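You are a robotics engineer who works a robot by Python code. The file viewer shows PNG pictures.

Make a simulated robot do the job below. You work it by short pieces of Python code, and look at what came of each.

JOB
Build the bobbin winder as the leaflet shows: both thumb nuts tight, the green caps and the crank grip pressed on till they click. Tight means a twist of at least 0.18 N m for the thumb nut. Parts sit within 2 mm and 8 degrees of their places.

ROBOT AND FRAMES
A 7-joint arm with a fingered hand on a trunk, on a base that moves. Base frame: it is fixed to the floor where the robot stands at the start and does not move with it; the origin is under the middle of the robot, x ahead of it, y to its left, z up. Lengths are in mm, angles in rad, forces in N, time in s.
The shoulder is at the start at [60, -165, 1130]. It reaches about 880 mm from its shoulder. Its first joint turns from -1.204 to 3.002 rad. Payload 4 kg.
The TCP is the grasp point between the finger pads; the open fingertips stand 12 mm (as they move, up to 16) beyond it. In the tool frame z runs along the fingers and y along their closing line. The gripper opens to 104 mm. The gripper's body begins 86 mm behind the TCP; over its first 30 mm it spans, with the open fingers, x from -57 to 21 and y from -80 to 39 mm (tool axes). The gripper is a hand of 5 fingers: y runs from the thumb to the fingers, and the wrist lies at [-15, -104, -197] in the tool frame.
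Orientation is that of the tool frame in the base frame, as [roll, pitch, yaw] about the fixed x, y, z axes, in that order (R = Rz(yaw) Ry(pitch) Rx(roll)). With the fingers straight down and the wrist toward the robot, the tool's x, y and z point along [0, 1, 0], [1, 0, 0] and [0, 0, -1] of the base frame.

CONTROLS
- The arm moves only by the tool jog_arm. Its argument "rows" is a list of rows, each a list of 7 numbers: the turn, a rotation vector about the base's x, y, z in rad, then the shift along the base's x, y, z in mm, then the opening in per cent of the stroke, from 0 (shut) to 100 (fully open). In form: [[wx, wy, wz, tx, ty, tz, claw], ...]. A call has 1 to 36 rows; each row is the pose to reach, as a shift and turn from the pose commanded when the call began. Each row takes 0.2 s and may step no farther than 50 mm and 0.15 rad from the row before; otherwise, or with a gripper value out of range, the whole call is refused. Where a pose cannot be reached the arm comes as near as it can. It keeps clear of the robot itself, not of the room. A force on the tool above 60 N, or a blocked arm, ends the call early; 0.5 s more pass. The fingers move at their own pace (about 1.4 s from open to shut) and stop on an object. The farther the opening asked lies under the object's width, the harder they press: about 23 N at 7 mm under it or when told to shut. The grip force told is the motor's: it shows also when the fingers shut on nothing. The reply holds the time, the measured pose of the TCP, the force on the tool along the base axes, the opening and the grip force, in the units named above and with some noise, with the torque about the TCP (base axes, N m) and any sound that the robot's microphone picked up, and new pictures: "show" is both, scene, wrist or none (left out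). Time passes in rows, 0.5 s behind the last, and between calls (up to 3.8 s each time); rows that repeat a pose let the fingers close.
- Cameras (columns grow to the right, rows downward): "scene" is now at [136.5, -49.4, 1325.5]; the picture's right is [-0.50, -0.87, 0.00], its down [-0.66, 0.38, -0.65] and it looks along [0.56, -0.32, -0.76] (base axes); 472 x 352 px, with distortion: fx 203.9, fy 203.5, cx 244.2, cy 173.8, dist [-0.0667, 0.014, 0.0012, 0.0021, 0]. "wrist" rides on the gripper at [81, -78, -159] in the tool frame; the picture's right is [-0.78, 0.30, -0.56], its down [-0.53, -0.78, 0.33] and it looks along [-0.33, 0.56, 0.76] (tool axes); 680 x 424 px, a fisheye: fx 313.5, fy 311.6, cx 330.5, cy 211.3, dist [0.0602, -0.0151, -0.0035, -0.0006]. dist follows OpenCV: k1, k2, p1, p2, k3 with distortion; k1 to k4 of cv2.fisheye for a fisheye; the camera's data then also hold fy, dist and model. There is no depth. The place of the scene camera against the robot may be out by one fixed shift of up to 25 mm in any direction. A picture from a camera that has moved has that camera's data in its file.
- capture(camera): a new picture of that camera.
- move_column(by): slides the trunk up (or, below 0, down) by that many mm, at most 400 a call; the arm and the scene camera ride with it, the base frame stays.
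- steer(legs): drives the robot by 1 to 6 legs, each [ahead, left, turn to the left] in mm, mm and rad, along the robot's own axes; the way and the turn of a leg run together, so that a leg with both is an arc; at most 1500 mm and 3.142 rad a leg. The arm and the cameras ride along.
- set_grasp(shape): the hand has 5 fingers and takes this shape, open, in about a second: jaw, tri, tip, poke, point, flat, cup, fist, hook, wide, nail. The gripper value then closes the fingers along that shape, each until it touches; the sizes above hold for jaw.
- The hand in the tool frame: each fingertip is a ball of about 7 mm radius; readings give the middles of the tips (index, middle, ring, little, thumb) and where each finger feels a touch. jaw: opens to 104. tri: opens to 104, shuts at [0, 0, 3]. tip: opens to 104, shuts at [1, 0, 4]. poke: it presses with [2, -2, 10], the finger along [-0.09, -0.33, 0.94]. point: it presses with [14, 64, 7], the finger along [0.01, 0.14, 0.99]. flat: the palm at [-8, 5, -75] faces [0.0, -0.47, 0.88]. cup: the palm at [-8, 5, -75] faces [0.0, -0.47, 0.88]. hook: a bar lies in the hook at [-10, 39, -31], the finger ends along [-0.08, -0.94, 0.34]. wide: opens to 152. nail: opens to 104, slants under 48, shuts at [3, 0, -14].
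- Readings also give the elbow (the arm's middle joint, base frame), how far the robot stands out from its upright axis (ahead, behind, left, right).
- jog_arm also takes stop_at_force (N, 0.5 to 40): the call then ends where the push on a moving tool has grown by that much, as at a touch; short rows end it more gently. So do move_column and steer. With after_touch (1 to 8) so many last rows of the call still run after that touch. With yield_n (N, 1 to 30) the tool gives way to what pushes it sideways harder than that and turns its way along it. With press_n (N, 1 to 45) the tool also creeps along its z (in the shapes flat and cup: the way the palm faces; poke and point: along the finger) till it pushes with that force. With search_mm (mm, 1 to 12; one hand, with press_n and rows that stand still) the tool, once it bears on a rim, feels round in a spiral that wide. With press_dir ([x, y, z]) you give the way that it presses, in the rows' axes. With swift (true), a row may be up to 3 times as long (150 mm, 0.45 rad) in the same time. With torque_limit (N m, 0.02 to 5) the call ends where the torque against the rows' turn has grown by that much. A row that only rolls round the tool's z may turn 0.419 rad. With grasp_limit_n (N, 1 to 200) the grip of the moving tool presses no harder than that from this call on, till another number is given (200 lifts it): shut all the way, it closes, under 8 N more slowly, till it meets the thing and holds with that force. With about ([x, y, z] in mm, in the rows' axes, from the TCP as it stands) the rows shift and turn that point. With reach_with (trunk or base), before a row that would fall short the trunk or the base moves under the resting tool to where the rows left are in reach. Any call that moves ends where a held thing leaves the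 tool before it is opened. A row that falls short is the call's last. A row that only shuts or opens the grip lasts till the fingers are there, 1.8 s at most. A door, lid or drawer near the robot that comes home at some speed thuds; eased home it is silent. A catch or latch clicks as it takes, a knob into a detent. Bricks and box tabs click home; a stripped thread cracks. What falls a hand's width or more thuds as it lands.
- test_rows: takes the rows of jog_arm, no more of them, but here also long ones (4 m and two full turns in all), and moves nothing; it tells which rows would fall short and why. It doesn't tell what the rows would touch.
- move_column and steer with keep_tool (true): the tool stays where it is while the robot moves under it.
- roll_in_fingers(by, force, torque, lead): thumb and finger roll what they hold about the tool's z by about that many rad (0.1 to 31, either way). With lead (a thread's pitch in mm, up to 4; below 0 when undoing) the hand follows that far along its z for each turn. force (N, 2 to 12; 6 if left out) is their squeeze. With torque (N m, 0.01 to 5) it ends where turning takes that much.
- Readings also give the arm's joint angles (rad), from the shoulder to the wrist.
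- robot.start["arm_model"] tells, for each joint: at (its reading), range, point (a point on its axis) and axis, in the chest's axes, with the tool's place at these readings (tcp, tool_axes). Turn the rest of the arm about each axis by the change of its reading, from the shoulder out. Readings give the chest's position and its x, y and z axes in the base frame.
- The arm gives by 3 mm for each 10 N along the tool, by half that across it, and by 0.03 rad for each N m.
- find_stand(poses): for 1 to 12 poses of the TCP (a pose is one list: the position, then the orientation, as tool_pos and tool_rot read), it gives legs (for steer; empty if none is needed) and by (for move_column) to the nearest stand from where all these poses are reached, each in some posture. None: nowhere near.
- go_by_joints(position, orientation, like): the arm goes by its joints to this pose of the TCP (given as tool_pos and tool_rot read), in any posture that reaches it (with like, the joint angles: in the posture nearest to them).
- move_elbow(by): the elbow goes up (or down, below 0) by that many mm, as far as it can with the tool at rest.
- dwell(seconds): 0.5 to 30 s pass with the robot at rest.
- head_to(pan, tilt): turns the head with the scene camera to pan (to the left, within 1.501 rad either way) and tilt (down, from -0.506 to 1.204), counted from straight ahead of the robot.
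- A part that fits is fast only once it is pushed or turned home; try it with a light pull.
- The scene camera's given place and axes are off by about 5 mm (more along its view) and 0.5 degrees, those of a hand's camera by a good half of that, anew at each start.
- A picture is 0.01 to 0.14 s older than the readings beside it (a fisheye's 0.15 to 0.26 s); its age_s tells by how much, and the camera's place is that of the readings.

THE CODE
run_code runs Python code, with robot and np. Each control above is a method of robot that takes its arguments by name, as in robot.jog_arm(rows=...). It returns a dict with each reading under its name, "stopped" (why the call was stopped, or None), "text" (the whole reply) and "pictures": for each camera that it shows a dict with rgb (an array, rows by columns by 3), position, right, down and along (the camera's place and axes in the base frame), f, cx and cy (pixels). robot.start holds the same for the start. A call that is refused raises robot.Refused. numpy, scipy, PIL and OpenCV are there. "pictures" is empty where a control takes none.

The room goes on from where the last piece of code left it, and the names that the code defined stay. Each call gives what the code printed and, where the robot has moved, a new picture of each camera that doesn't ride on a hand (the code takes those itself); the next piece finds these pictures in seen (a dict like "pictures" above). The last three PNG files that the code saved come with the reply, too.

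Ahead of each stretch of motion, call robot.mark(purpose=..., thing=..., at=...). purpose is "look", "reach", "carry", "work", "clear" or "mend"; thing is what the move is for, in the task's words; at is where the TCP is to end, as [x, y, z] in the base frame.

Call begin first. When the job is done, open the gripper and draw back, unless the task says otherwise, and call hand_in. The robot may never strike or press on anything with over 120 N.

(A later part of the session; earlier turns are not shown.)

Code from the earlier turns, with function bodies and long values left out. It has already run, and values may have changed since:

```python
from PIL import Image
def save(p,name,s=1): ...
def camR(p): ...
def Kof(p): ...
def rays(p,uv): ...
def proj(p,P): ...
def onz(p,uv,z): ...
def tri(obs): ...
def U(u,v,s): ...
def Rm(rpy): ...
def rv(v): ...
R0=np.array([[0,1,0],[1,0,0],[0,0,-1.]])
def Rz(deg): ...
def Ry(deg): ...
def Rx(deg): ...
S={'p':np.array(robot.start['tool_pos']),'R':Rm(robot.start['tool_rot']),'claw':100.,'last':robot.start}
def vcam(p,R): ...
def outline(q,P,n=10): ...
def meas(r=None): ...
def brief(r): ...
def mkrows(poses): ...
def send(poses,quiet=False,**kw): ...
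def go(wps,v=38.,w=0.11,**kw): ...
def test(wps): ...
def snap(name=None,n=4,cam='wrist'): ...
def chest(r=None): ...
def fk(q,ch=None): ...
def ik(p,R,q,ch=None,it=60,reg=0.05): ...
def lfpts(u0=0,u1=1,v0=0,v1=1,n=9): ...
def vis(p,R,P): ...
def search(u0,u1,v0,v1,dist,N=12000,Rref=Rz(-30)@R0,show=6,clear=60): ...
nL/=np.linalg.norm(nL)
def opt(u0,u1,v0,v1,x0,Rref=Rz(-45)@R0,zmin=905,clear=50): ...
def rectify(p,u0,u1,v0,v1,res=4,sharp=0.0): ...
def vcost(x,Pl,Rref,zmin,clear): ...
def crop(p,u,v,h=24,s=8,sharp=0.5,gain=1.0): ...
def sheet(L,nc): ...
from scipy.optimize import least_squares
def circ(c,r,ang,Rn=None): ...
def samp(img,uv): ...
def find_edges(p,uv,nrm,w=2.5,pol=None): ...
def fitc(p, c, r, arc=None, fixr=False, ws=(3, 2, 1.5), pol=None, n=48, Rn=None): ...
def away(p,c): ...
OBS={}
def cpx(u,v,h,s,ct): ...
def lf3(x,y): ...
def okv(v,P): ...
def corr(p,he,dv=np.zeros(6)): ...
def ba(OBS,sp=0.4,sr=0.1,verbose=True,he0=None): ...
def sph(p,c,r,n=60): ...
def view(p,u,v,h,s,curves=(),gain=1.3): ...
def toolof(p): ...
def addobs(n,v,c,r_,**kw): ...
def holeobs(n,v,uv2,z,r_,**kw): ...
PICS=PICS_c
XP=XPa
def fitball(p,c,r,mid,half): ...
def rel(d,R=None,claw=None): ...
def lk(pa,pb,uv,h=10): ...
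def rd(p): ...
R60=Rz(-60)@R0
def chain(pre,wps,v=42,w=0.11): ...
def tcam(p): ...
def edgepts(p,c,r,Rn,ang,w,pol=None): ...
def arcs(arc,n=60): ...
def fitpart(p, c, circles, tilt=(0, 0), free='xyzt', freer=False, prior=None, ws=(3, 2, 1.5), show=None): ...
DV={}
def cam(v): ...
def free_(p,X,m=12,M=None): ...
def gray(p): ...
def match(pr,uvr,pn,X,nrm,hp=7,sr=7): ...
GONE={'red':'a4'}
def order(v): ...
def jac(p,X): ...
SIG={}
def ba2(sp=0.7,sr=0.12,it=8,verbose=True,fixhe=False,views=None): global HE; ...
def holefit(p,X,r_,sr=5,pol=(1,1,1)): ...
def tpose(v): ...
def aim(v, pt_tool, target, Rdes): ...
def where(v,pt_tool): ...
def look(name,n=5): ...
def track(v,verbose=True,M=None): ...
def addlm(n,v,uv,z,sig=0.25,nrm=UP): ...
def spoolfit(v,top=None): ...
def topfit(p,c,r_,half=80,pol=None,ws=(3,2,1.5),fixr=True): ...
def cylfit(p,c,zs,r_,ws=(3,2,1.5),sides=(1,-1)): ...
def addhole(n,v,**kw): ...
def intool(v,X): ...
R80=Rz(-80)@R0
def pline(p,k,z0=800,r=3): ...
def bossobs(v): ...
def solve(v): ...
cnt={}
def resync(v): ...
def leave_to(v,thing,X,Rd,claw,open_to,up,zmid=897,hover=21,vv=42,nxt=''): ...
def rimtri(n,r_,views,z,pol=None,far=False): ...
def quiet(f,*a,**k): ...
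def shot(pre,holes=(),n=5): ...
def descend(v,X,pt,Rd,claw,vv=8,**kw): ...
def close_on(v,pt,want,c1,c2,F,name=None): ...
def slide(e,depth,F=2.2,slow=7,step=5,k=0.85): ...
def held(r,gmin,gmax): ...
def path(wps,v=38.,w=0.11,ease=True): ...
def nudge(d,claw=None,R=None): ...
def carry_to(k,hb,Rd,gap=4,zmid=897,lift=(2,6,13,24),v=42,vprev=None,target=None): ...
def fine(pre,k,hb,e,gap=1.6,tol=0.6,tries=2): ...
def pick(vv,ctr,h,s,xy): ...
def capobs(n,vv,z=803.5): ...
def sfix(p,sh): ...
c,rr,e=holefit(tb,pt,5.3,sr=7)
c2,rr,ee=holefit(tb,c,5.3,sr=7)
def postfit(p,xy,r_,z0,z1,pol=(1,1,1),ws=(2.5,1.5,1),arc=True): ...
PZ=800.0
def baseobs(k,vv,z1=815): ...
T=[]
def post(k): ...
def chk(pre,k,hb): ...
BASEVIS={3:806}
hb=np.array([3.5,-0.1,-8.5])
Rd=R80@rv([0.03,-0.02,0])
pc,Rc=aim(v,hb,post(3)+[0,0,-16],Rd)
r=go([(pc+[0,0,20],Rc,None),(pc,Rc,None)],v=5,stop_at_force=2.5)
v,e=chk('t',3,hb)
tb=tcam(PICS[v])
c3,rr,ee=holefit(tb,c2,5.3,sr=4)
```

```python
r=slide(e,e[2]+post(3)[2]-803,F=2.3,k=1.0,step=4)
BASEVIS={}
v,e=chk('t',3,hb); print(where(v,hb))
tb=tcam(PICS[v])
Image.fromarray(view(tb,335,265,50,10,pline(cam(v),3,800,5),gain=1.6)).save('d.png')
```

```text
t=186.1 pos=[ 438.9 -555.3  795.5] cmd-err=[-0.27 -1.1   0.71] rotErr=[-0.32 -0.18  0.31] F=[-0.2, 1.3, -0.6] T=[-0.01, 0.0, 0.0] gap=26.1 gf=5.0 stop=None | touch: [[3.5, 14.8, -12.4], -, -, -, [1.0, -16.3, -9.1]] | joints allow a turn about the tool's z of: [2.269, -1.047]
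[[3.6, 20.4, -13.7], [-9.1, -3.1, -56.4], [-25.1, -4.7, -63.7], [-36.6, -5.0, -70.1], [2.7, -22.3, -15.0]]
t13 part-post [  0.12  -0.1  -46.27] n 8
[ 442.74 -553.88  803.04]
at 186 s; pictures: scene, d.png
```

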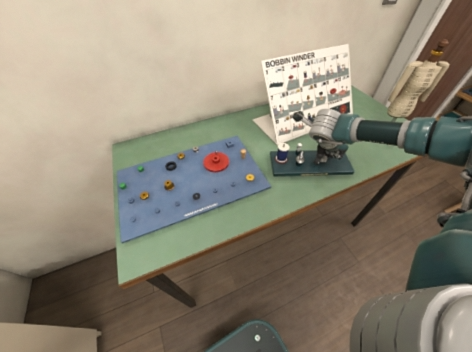

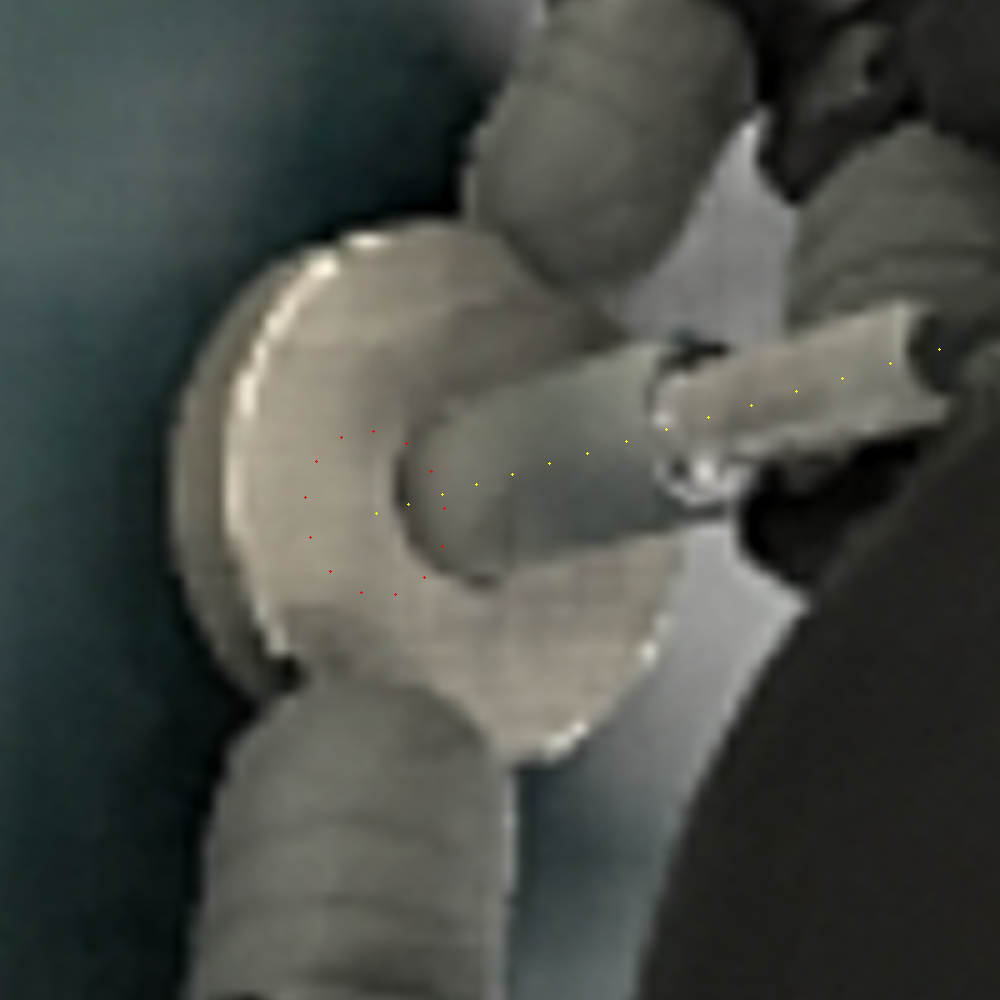

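```python
robot.mark(purpose='clear',thing='thick white washer',at=[440,-554,885])
send([rel([0,0,0],claw=38.)]); resync(v)
r=go([rel([0,0,30]),rel([0,0,62]),rel([8,25,98],R=Rz(-75)@R0)],v=32,stop_at_force=None) if False else go([rel([0,0,30]),rel([0,0,62]),rel([8,25,98],R=Rz(-75)@R0)],v=32)
robot.mark(purpose='reach',thing='yellow washer',at=[float(x) for x in XP['yel']])
r=robot.set_grasp(shape='tri'); S['last']=r; S['claw']=100.
Y=XP['yel'].copy()
r=go([([472,-420,900],Rz(-68)@R0,60),([Y[0]-3,Y[1]-18,850],R60,39),([Y[0],Y[1],Y[2]+21],R60,38)],v=42)
v=shot('u',['yel']); print(intool(v,XP['yel']),XP['yel']); save(cam(v),'w.png',2)
X=XP['yel']; T=[]
for vv in ('g1',v):
    p=cam(vv); cv=[(proj(p,circ([X[0],X[1],z],13,np.linspace(0,6.28,40))),col) for z,col in ((X[2],'red'),(X[2]-3,'cyan'))]
    T.append(view(p,*proj(p,[X[0],X[1],799])[0],24,12,cv,gain=1.1))
Image.fromarray(np.hstack(T)).save('d.png')
```

```text
t=187.6 pos=[ 439.2 -555.   795. ] cmd-err=[ 0.03 -0.8   0.21] rotErr=[-0.26 -0.17  0.37] F=[0.8, 0.4, 0.0] T=[0.0, 0.01, -0.02] gap=38.5 gf=0.1 stop=None | mean force: [0.22, 0.3, 0.14] | joints allow a turn about the tool's z of: [2.269, -1.047]
t=189.2 pos=[ 446.5 -530.2  893.6] cmd-err=[-0.61 -0.83  0.99] rotErr=[-0.05  0.05 -0.16] F=[0.4, -0.1, -0.3] T=[0.03, 0.0, 0.04] gap=38.5 gf=0.1 stop=None | joints allow a turn about the tool's z of: [4.887, -1.047]
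t=192.5 pos=[ 503.2 -290.8  823.7] cmd-err=[1.25 0.04 1.77] rotErr=[-0.16 -0.02 -0.03] F=[0.1, 1.0, 0.5] T=[0.01, -0.02, 0.01] gap=39.7 gf=0.0 stop=None | joints allow a turn about the tool's z of: [4.538, -1.396]
u11 n 52 ['yel'] tool [ 503.03 -290.7   822.43]
[-0.99 -0.55 21.41] [ 501.92 -290.76  801.02]
at 193 s; pictures: scene, w.png, d.png
```

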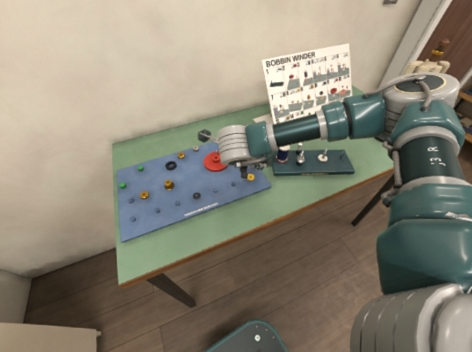

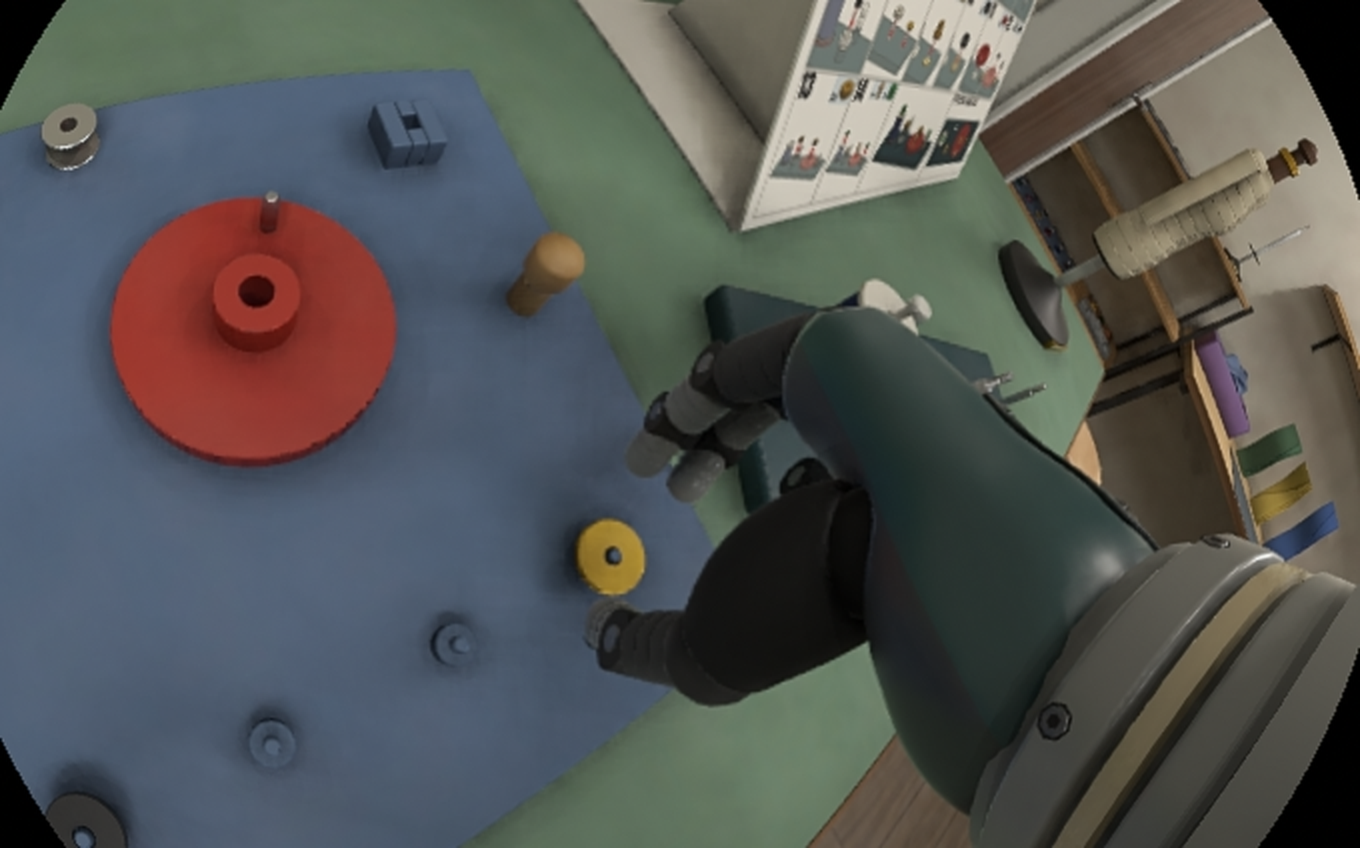

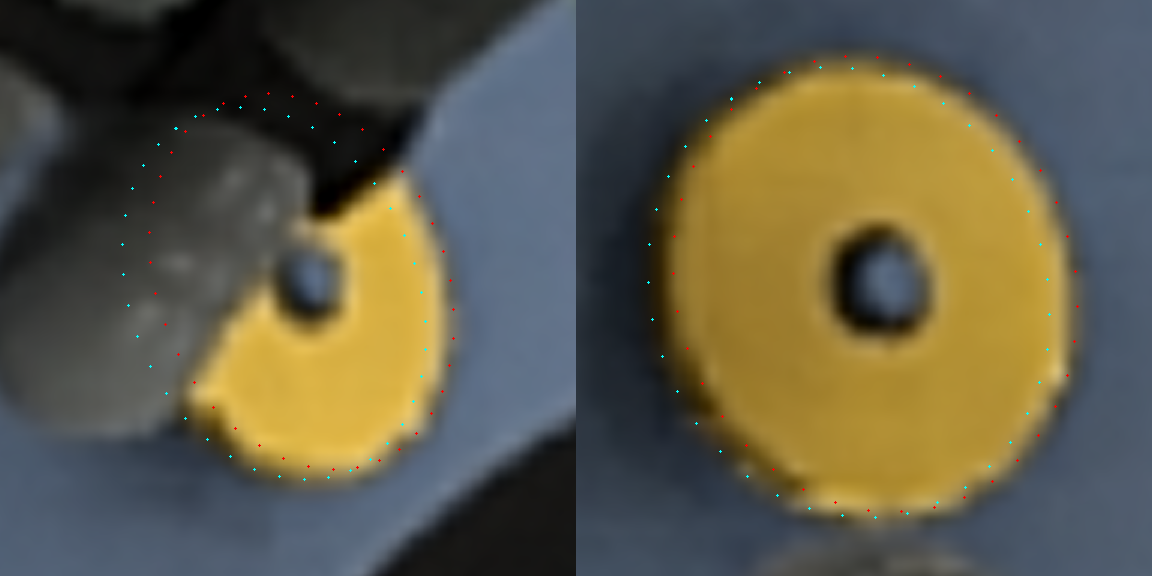

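```python
r=descend(v,XP['yel'],[0,1.0,2.2],R60,36)
v=shot('u',['yel']); pt=intool(v,XP['yel']); print(pt)
```

```text
t=193.7 pos=[ 500.5 -292.   802.8] cmd-err=[ 0.16 -1.96  0.08] rotErr=[-0.23 -0.04 -0.1 ] F=[-0.1, 0.8, 1.0] T=[0.0, 0.0, -0.02] gap=37.2 gf=0.0 stop=None | joints allow a turn about the tool's z of: [4.538, -1.396]
u12 n 39 ['yel'] tool [ 501.04 -290.94  802.92]
[0.83 0.25 1.98]
at 194 s; pictures: scene
```

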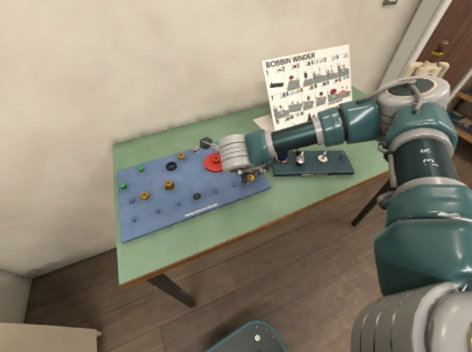

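```python
r=close_on(v,pt,[0.2,0.9,1.5],33,10,3.5)
GONE['yel']='u13'; v=shot('u'); pt=intool(v,XP['yel']); print(pt)
tb=tcam(PICS[v]); c,rr,e=holefit(tb,pt,3.2,pol=(1,1,0)); print(c,rr,e); im0=view(tb,305,278,45,8,gain=1.4)
if held(r,13,24):
    robot.mark(purpose='carry',thing='yellow washer onto the bobbin spindle',at=[412,-610,812])
    hb=c+[0,0,3]
    r=carry_to(4,hb,R80,gap=6,vprev=v,zmid=897); print(r['fingertips'])
    v=shot('v'); baseobs(4,v,812); quiet(ba2,verbose=False,it=3,fixhe=True); tb=tcam(PICS[v]); c2,rr,e=holefit(tb,c,3.2,pol=(1,1,-1)); print(c2,rr,e)
    hb=c2+[0,0,3]; e=where(v,hb)-post(4); print(e); save(cam(v),'w.png',2)
Image.fromarray(np.hstack([im0,view(tb,305,278,45,8,pline(cam(v),4,800,3),gain=1.4)])).save('d.png')
```

```text
t=195.7 pos=[ 501.  -289.5  801.5] cmd-err=[ 0.44 -0.34 -0.73] rotErr=[-0.21 -0.09 -0.27] F=[-0.7, -0.2, -0.5] T=[0.02, -0.01, -0.02] gap=18.5 gf=2.7 stop=None | mean force: [0.17, -0.03, -0.19] | touch: [[6.5, 10.3, 3.8], [-8.2, 12.1, 4.6], -, -, [-1.3, -12.0, 2.7]] | joints allow a turn about the tool's z of: [4.538, -1.396]
[[8.9, 15.8, 4.7], [-8.7, 17.6, 3.8], [-25.4, -6.2, -59.3], [-36.9, -7.5, -64.4], [0.2, -18.4, 3.1]]
u13 n 36 [] tool [ 501.31 -289.23  801.53]
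[-0.26  1.61  0.57]
[-0.73  0.94  0.57] 3.347613532885681 0.14924453695971887
t=199.6 pos=[ 412.  -610.1  856.4] cmd-err=[-0.5  -1.41  0.53] rotErr=[0.19 0.09 0.37] F=[0.1, -0.8, -0.1] T=[0.0, -0.03, -0.03] gap=17.8 gf=3.0 stop=None | touch: [[6.8, 9.8, 4.3], [-7.4, 11.0, 3.4], -, -, [-1.4, -12.1, 2.8]] | joints allow a turn about the tool's z of: [2.094, -1.047]
[[8.9, 15.8, 4.7], [-8.7, 17.6, 3.8], [-25.5, -6.2, -59.4], [-36.0, -6.9, -66.7], [0.2, -18.4, 3.1]]
v11 n 17 [] tool [ 412.25 -609.44  855.94]
p4base v11 [ 412.03 -610.27    2.89] 0.1
[-0.31  0.68  0.57] 3.37894141420265 0.12646433972498833
[0.14 0.17 6.08]
at 200 s; pictures: scene, w.png, d.png
```

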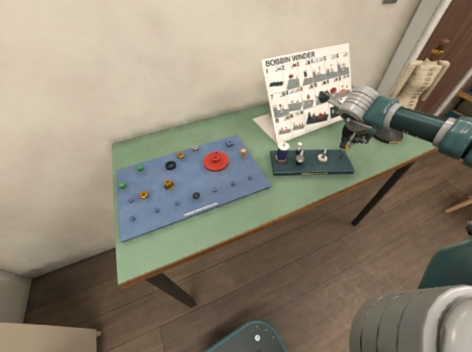

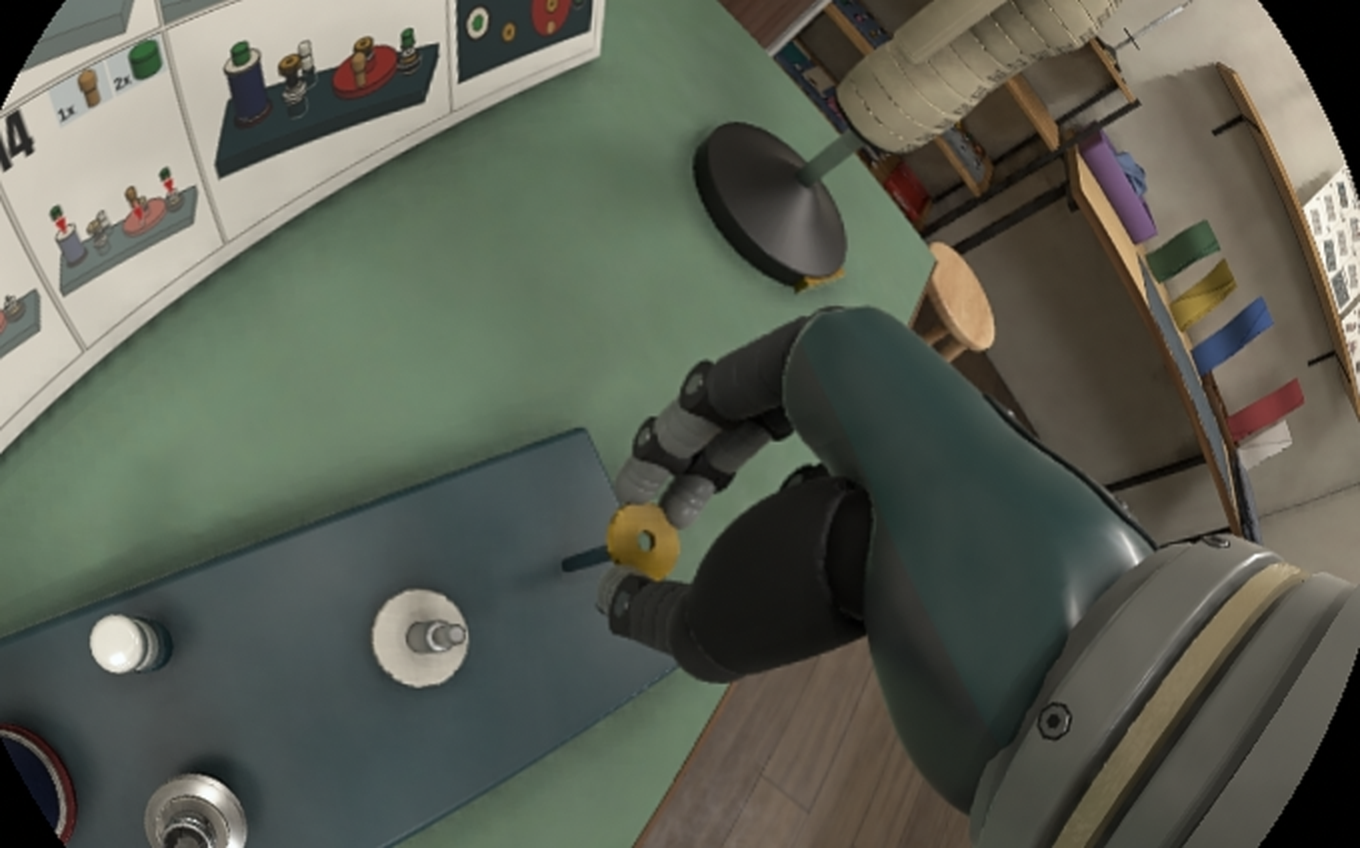

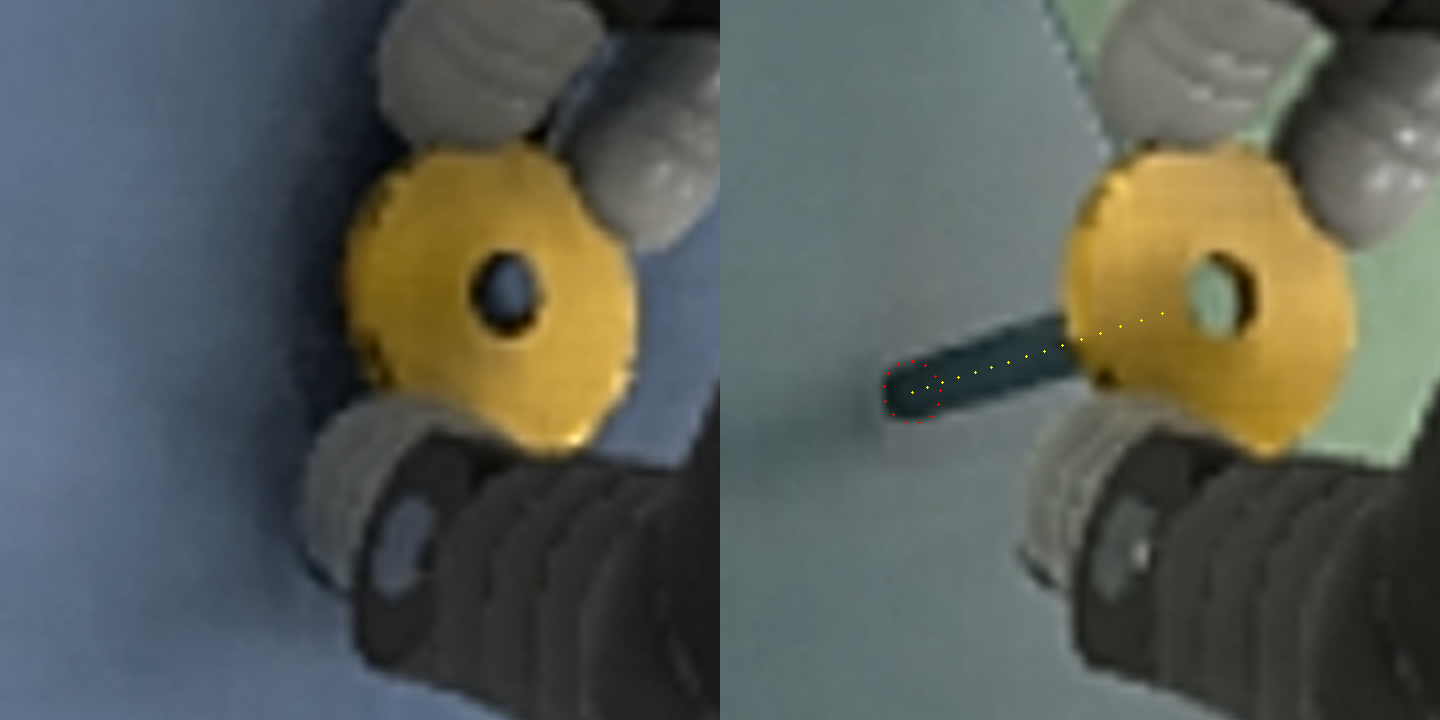

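```python
OBS['p3top'][v]=U(456,633,2); addlm('axleT',v,U(453,634,2),848,0.25)
addlm('dum1',v,U(800,289,2),788,0.4); addlm('lfBR',v,U(600,57,2),785,0.3,nL); addlm('tnr',v,U(934,262,2),784.5,0.4)
for vv in ('t11','t12','h1','j11'): track(vv,verbose=False)
quiet(ba2,verbose=False,it=3,fixhe=True); e=where(v,hb)-post(4); print(e,XP['p3top'],XP['p3base'])
def slide2(e,zs,F=2.2,k=0.9):
    r=send([rel([-k*e[0],-k*e[1],z]) for z in zs],stop_at_force=F); print(r['fingertips']); return r
D=e[2]+post(4)[2]-809
r=slide2(e,[-2,-4.5,-6.5,-8.5,-11,-13.5,-15.5,-17.5,-19.5,-22,-26,-30,-34,-38,-41,-D+0.5,-D])
v,e=chk('v',4,hb); print(where(v,hb))
Image.fromarray(view(cam(v),322,272,45,10,gain=1.5)).save('d.png')
```

```text
[0.14 0.21 6.22] [ 442.68 -553.83  848.67] [ 442.51 -553.73  799.76]
t=203.5 pos=[ 412.5 -609.9  813.9] cmd-err=[ 0.12 -1.02  1.37] rotErr=[0.31 0.11 0.37] F=[0.3, 0.3, -1.0] T=[0.02, 0.02, 0.04] gap=18.1 gf=3.2 stop=None | touch: [[5.6, 10.4, 4.9], [-7.2, 12.1, 4.3], -, -, [-1.8, -12.3, 3.1]] | joints allow a turn about the tool's z of: [2.094, -1.047]
[[8.9, 15.8, 4.7], [-8.7, 17.6, 3.8], [-24.7, -5.9, -61.1], [-36.7, -6.8, -67.0], [1.0, -16.9, 2.9]]
v12 part-post [ -0.03   0.41 -36.79] n 6
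[ 411.92 -609.79  809.33]
at 203 s; pictures: scene, d.png
```

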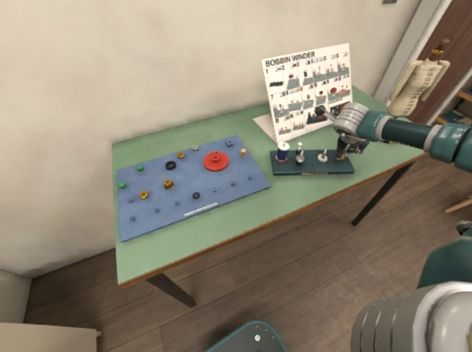

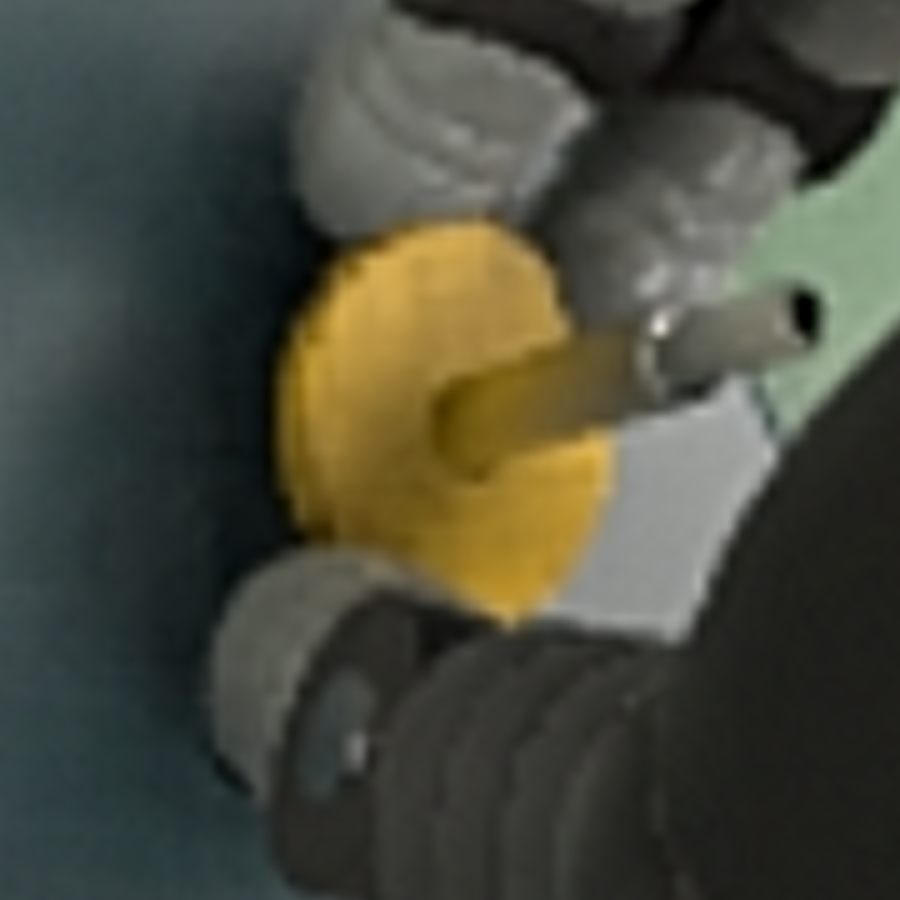

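```python
print(XP['hubT'],len(OBS['hubT']))
r=leave_to(v,'yellow washer',XP['hubT'],R60,38.,31.,50,nxt='brass pulley hub',hover=20,vv=45)
v=shot('w',['hubT']); print(intool(v,XP['hubT']),XP['hubT']); save(cam(v),'w.png',2)
X=XP['hubT']; T=[]
for vv in ('k12','s13',v):
    p=cam(vv); cv=[(proj(p,circ([X[0],X[1],z],r_,np.linspace(0,6.28,40))),col) for z,r_,col in ((X[2],11,'red'),(792,16,'cyan'),(788.5,16,'lime'))]
    T.append(view(p,*proj(p,[X[0],X[1],799])[0],36,7,cv,gain=1.3))
Image.fromarray(np.hstack(T)).save('d.png')
```

```text
[606.79 -50.92 810.63] 17
t=209.0 pos=[605.4 -51.6 831.2] cmd-err=[-1.39 -0.68  0.57] rotErr=[-0.19  0.03 -0.61] F=[0.2, -0.5, 1.0] T=[-0.02, -0.01, 0.0] gap=36.4 gf=0.1 stop=None | joints allow a turn about the tool's z of: [1.571, -1.745]
w11 n 6 ['hubT'] tool [606.11 -51.16 830.87]
[ 0.75  0.12 20.3 ] [606.84 -50.96 810.57]
at 209 s; pictures: scene, w.png, d.png
```

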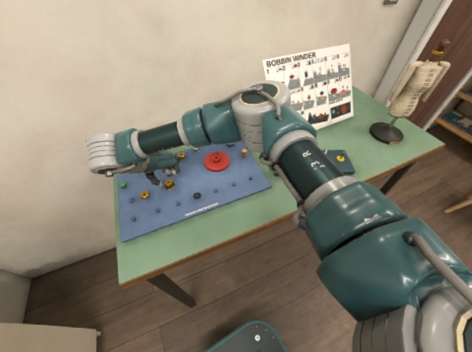

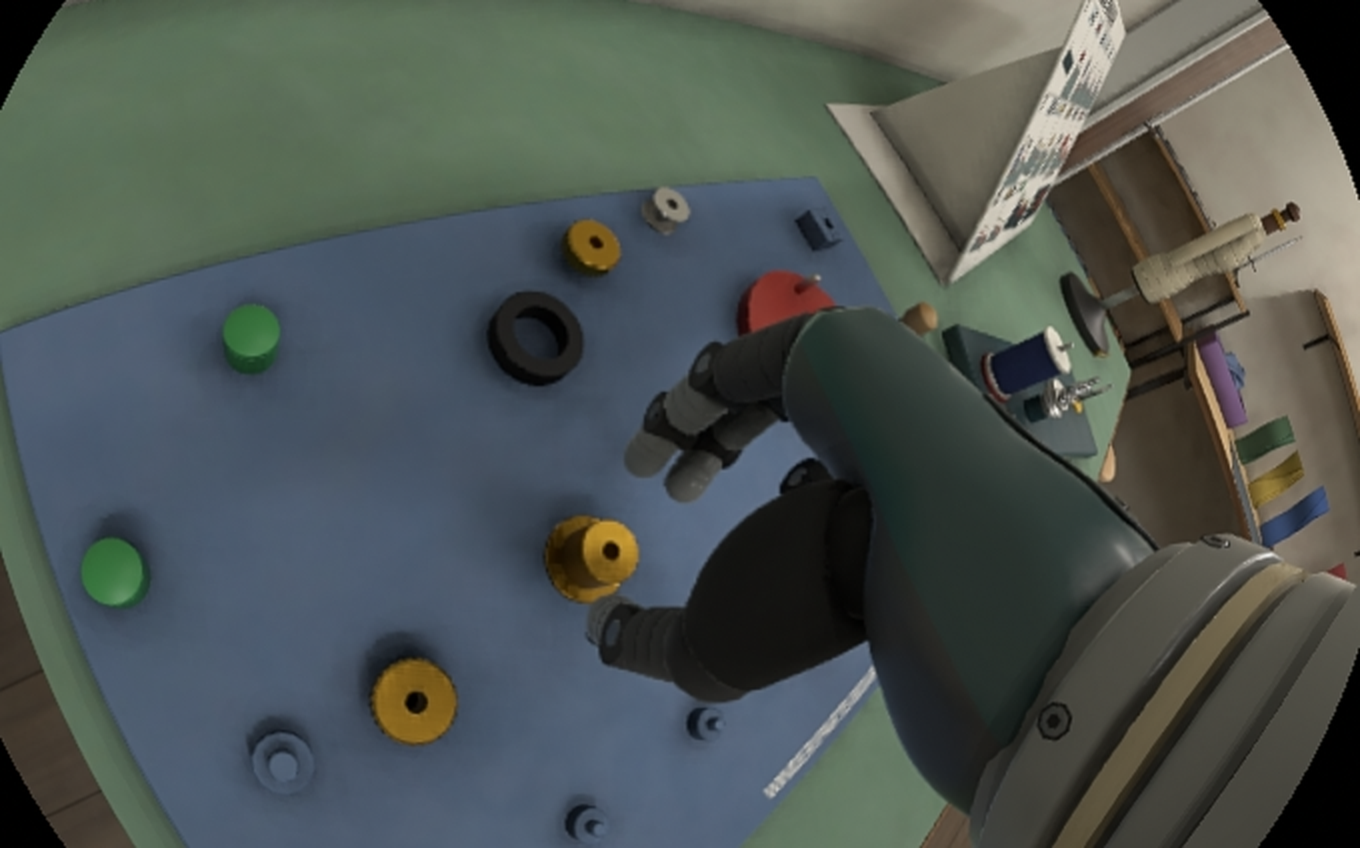

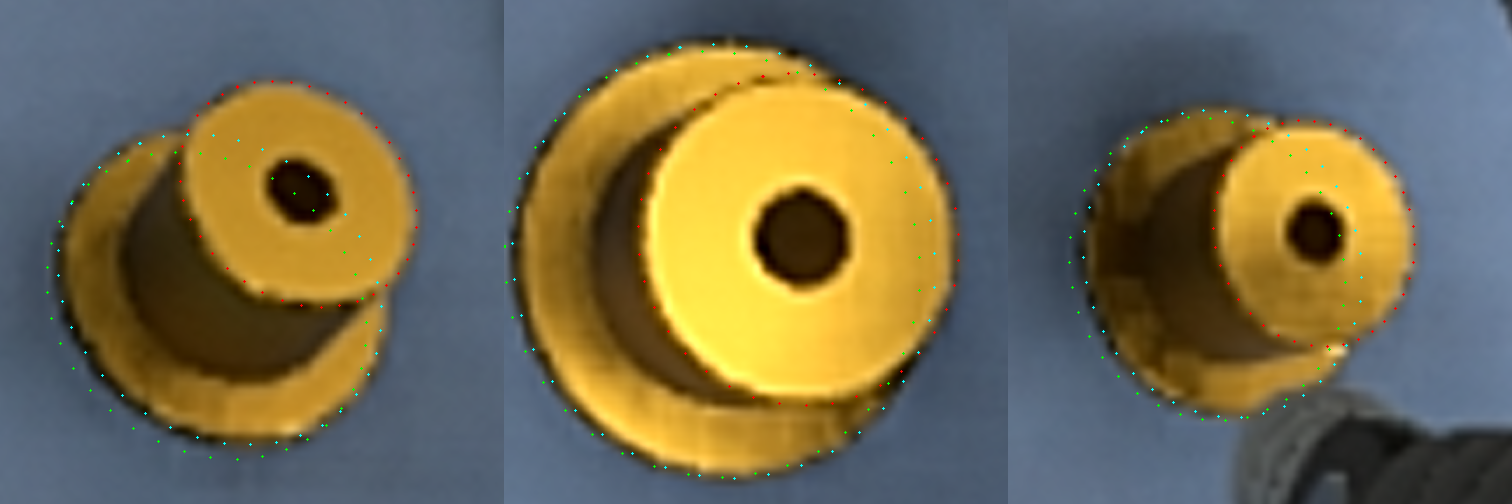

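```python
r=descend(v,XP['hubT'],[0,1.0,-5.7],R60,33,vv=10)
v=shot('w',['hubT']); pt=intool(v,XP['hubT']); print(pt); v0=v
t0=tcam(PICS[v]); xf0,e_,cv0=fitpart(t0,pt+[0,0,17.6],[(0,16,[(-70,30)],None)],free='xy',ws=(2,1.5,1)); print('flange',xf0[:3]-pt,e_)
if np.hypot(pt[0],pt[1]-1)<2.5:
    r=close_on(v,pt,[0.1,1.0,pt[2]],29,5,7)
    GONE['hubT']='w13'; v=shot('w'); pt=intool(v,XP['hubT']); print(pt)
    tb=tcam(PICS[v]); c,rr,e=holefit(tb,pt,3.1,pol=(1,1,0)); print(c,rr,e)
Image.fromarray(np.hstack([view(t0,315,272,40,9,cv0,gain=1.4),view(tb,315,272,40,9,gain=1.4)])).save('d.png')
```

```text
t=210.2 pos=[606.5 -48.7 804.6] cmd-err=[-0.51  1.15 -0.03] rotErr=[-0.3   0.01 -0.69] F=[-0.3, 0.2, 1.0] T=[0.02, 0.04, 0.0] gap=33.4 gf=0.1 stop=None | joints allow a turn about the tool's z of: [1.396, -1.745]
w12 n 6 ['hubT'] tool [606.38 -49.17 804.79]
[-0.49  1.8  -5.74]
flange [-0.18 -0.17 17.6 ] 0.1971154333958975
t=211.9 pos=[606.1 -50.9 805.1] cmd-err=[-0.8  -0.06  0.47] rotErr=[-0.23  0.12 -0.58] F=[0.4, 0.3, -0.4] T=[0.01, -0.01, -0.02] gap=19.5 gf=7.3 stop=None | mean force: [0.16, -0.06, 0.2] | touch: [[4.8, 11.4, 3.1], [-6.5, 10.9, 3.7], -, -, [1.4, -9.9, 2.2]] | joints allow a turn about the tool's z of: [1.396, -1.745]
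[[7.2, 14.6, 2.9], [-9.6, 16.9, 2.4], [-23.8, -6.6, -61.1], [-36.2, -6.7, -66.4], [1.7, -14.9, 2.0]]
w13 n 5 [] tool [606.26 -50.69 804.06]
[ 0.36  0.55 -6.48]
[-0.01  2.82 -6.48] 3.152953504224087 0.10900372131823277
at 212 s; pictures: scene, d.png
```

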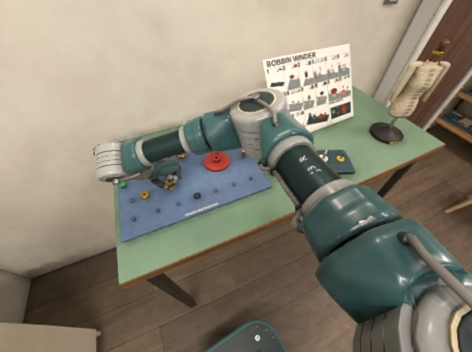

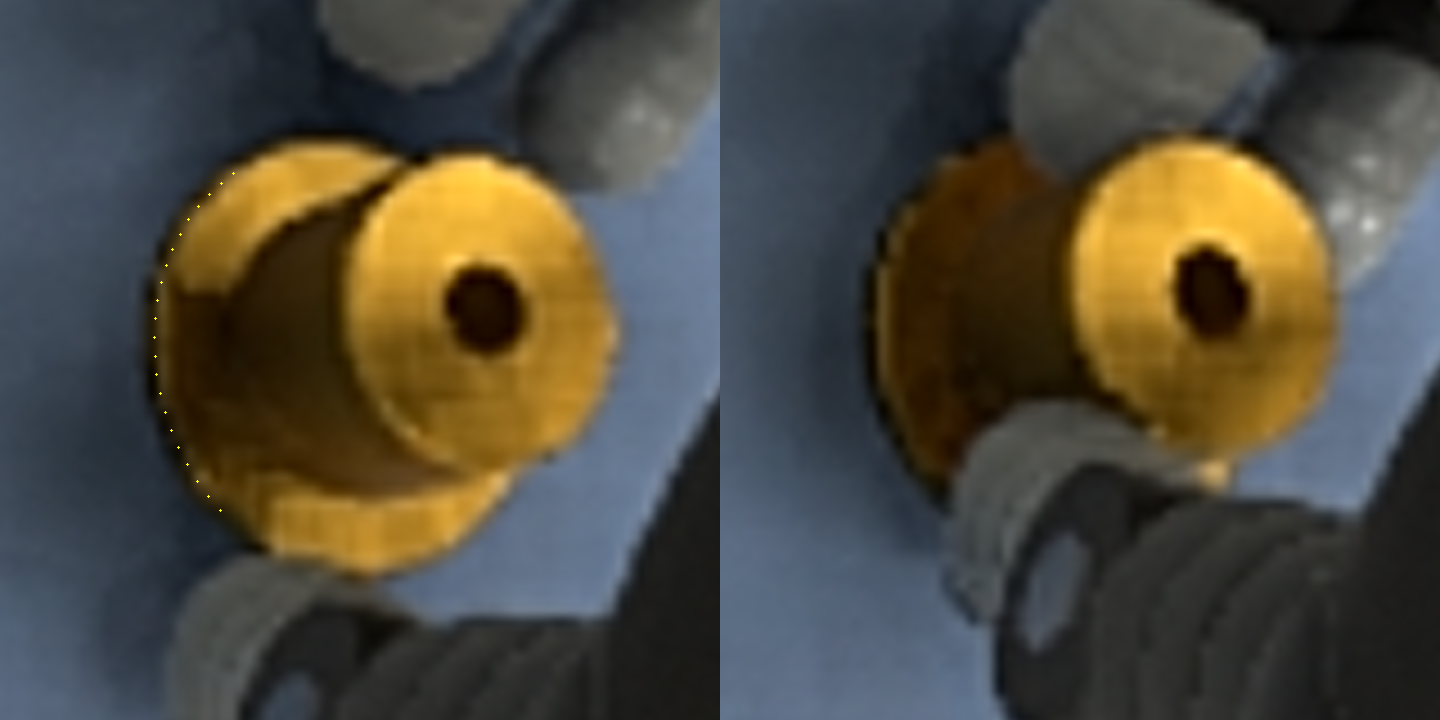

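```python
robot.mark(purpose='carry',thing='brass pulley hub onto the bobbin spindle',at=[412,-610,817])
c=onz(tb,proj(tb,c),-6.2)[0]
hb=c+[0,0,20]
r=carry_to(4,hb,R80,gap=6,vprev=v,zmid=902,lift=(3,10,24),v=45); print(r['fingertips'])
v=shot('x'); tb=tcam(PICS[v]); c2,rr,e=holefit(tb,c,3.1,pol=(1,1,0)); print(c2,rr,e)
xf,e_,cv=fitpart(tb,c2+[0,0,17.6],[(0,16,[(-55,30)],None)],free='xy',ws=(2,1.5,1)); print('flange',xf[:3]-c2,e_)
p=cam(v); cY,rr,e=fitc(p,np.r_[post(4)[:2],802.7],13,arc=[(away(p,post(4))+180,80)],fixr=True); print('yellow',cY-post(4),e)
Image.fromarray(view(tb,305,278,48,10,cv+pline(cam(v),4,802.7,3),gain=1.4)).save('d.png')
```

```text
t=216.7 pos=[ 410.9 -608.8  866.9] cmd-err=[-0.61 -1.6   0.95] rotErr=[-0.13 -0.14  0.43] F=[0.0, 0.2, -0.8] T=[-0.01, 0.0, 0.0] gap=19.3 gf=7.1 stop=None | touch: [[5.1, 11.2, 3.3], [-6.2, 10.7, 3.5], -, -, [-0.3, -8.2, 1.5]] | joints allow a turn about the tool's z of: [2.094, -1.047]
[[7.2, 14.6, 2.9], [-7.5, 15.7, 2.4], [-25.3, -4.0, -64.8], [-36.9, -4.4, -70.5], [-0.6, -14.9, 2.3]]
x11 n 21 [] tool [ 411.07 -608.86  866.  ]
[ 0.05  2.51 -6.2 ] 3.120110443061812 0.06659411943279782
flange [ 0.85 -1.19 17.6 ] 0.26554934104109595
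yellow [ -0.5    0.31 -43.52] 0.07266760262001655
at 217 s; pictures: scene, d.png
```

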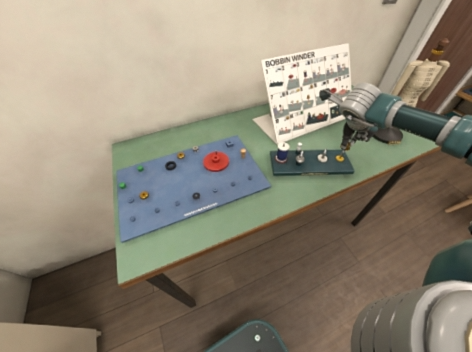

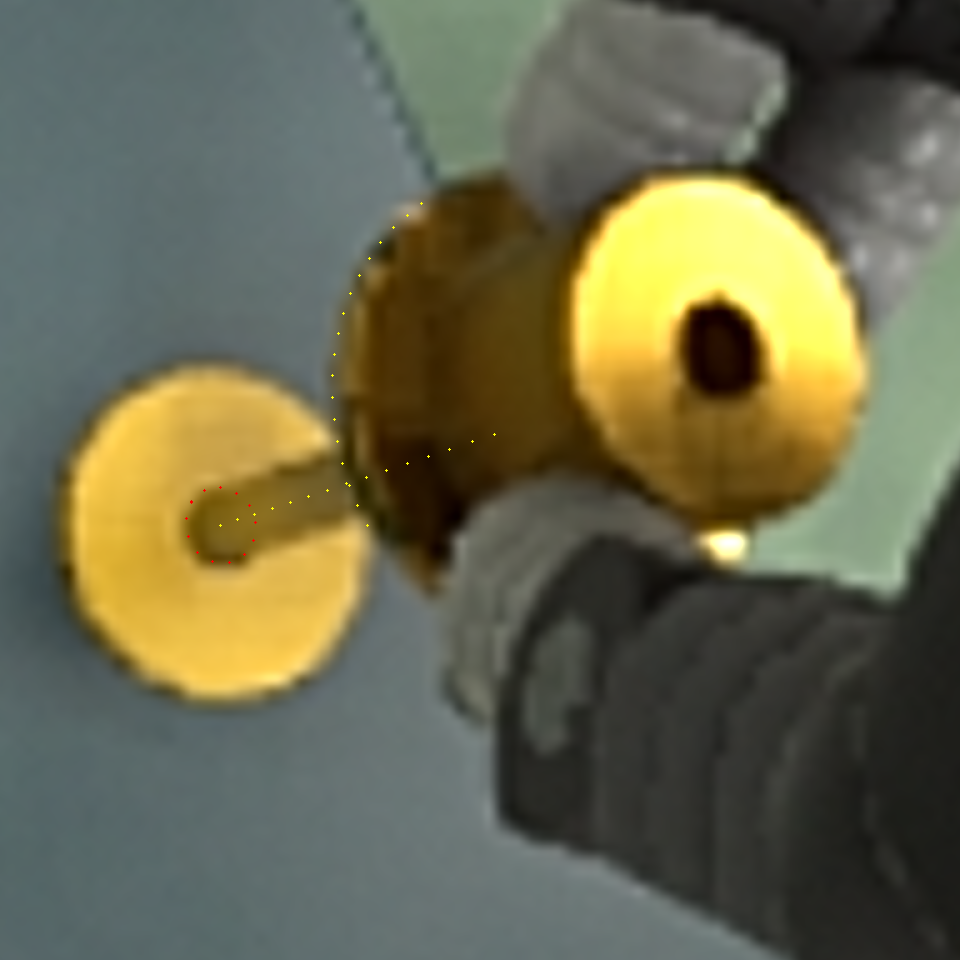

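```python
hb=np.array([0.0,2.45,13.8]); e=where(v,hb)-post(4); print(e)
if np.hypot(*e[:2])>0.8:
    nudge([-e[0],-e[1],-(e[2]-2)]); v,e=chk('x',4,hb)
def zlist(D,slow,step=4.5):
    zs=[];z=0
    while z<D-0.01:
        st=2.0 if any(a<=z+1<=b for a,b in slow) else (1.3 if D-z<5 else step)
        nxt=[a for a,b in slow if a>z+0.5]+[D-4 if D-4>z+0.5 else D]
        z=min(z+st,min(nxt)); zs.append(-z)
    return zs
D=e[2]+post(4)[2]-801.2
r=slide2(e,zlist(D,[(e[2]-1,e[2]+3),(e[2]+8,e[2]+15)]),F=3)
v,e=chk('x',4,hb); print(where(v,hb))
Image.fromarray(view(cam(v),322,272,45,10,gain=1.5)).save('d.png')
```

```text
[-0.35 -1.15  5.98]
x12 part-post [0.63 0.62 2.23] n 21
t=219.9 pos=[ 410.  -607.8  848.7] cmd-err=[0. 0. 0.] rotErr=[0. 0. 0.] F=[-0.5, 0.2, 0.8] T=[0.02, 0.03, 0.01] gap=18.4 gf=7.4 stop=stopped in row 9: the force on the tool changed by as much as was asked; the commanded pose now lies on the row's line, as far along as the tool got | touch: [[5.8, 10.1, 4.0], [-6.8, 9.3, 3.0], -, -, [0.1, -8.5, 2.5]] | joints allow a turn about the tool's z of: [2.094, -1.047] | stopped in row 9: the force on the tool changed by as much as was asked; the commanded pose now lies on the row's line, as far along as the tool got
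[[8.8, 15.2, 3.7], [-9.3, 15.0, 3.1], [-25.3, -4.0, -64.8], [-36.9, -4.4, -70.5], [-0.6, -14.9, 2.3]]
x13 part-post [  0.05   0.76 -11.38] n 18
[ 411.92 -609.4   834.59]
at 220 s; pictures: scene, d.png
```

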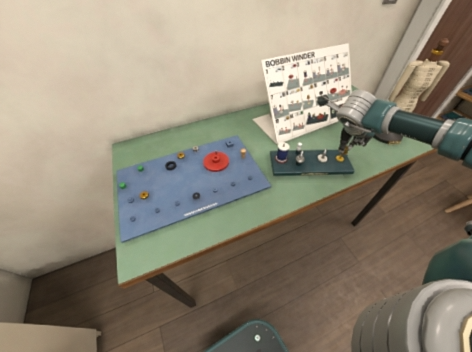

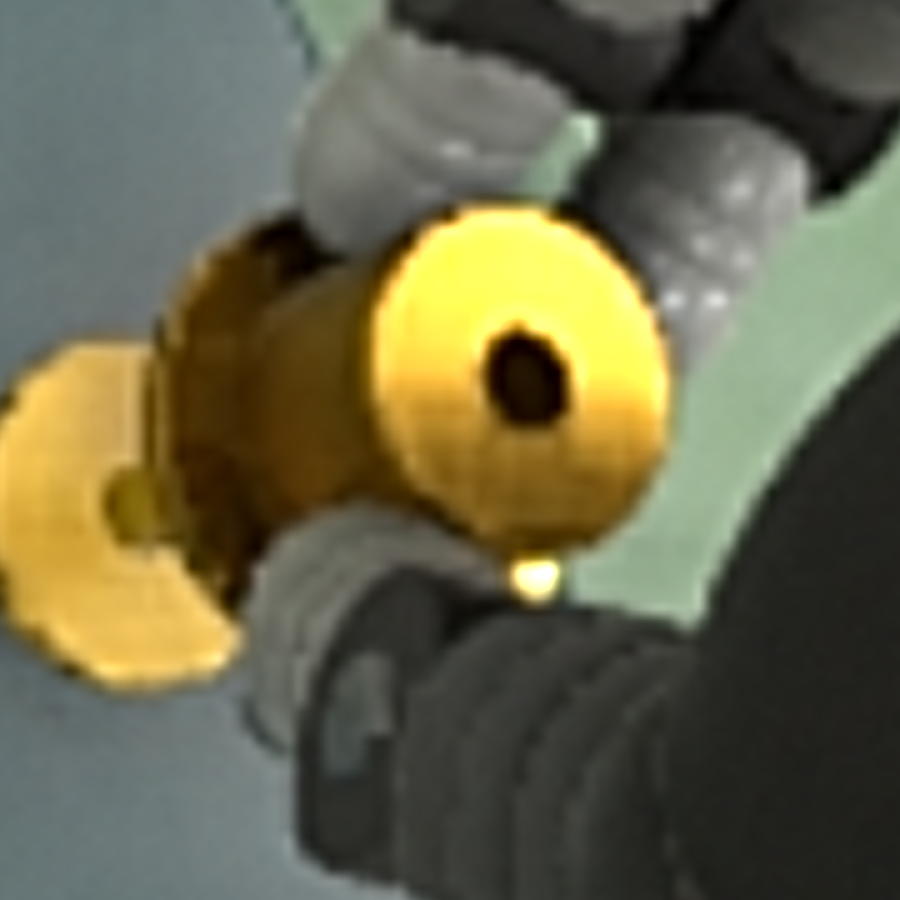

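```python
D=e[2]+post(4)[2]-801.2
r=slide2(e,[0.8,0.5,-0.5,-1.5,-2.8,-4.3,-6.3]+[z-6.3 for z in zlist(D-6.3,[])],F=3,k=1.1)
v,e=chk('x',4,hb); print(where(v,hb))
Image.fromarray(view(cam(v),322,272,45,10,gain=1.5)).save('d.png')
```

```text
t=221.5 pos=[ 409.9 -608.3  848.7] cmd-err=[0. 0. 0.] rotErr=[0. 0. 0.] F=[0.6, 0.0, 1.2] T=[-0.01, -0.02, 0.02] gap=18.4 gf=7.3 stop=stopped in row 6: the force on the tool changed by as much as was asked; the commanded pose now lies on the row's line, as far along as the tool got | touch: [[6.7, 10.4, 4.1], [-8.3, 10.0, 2.8], -, -, [0.6, -8.0, 1.8]] | joints allow a turn about the tool's z of: [2.094, -1.047] | stopped in row 6: the force on the tool changed by as much as was asked; the commanded pose now lies on the row's line, as far along as the tool got
[[8.8, 15.2, 3.7], [-9.3, 15.0, 3.1], [-25.3, -4.0, -64.8], [-36.9, -4.4, -70.5], [-0.6, -14.9, 2.3]]
x14 part-post [ -0.13   0.15 -11.45] n 18
[ 411.7  -610.05  834.51]
at 222 s; pictures: scene, d.png
```

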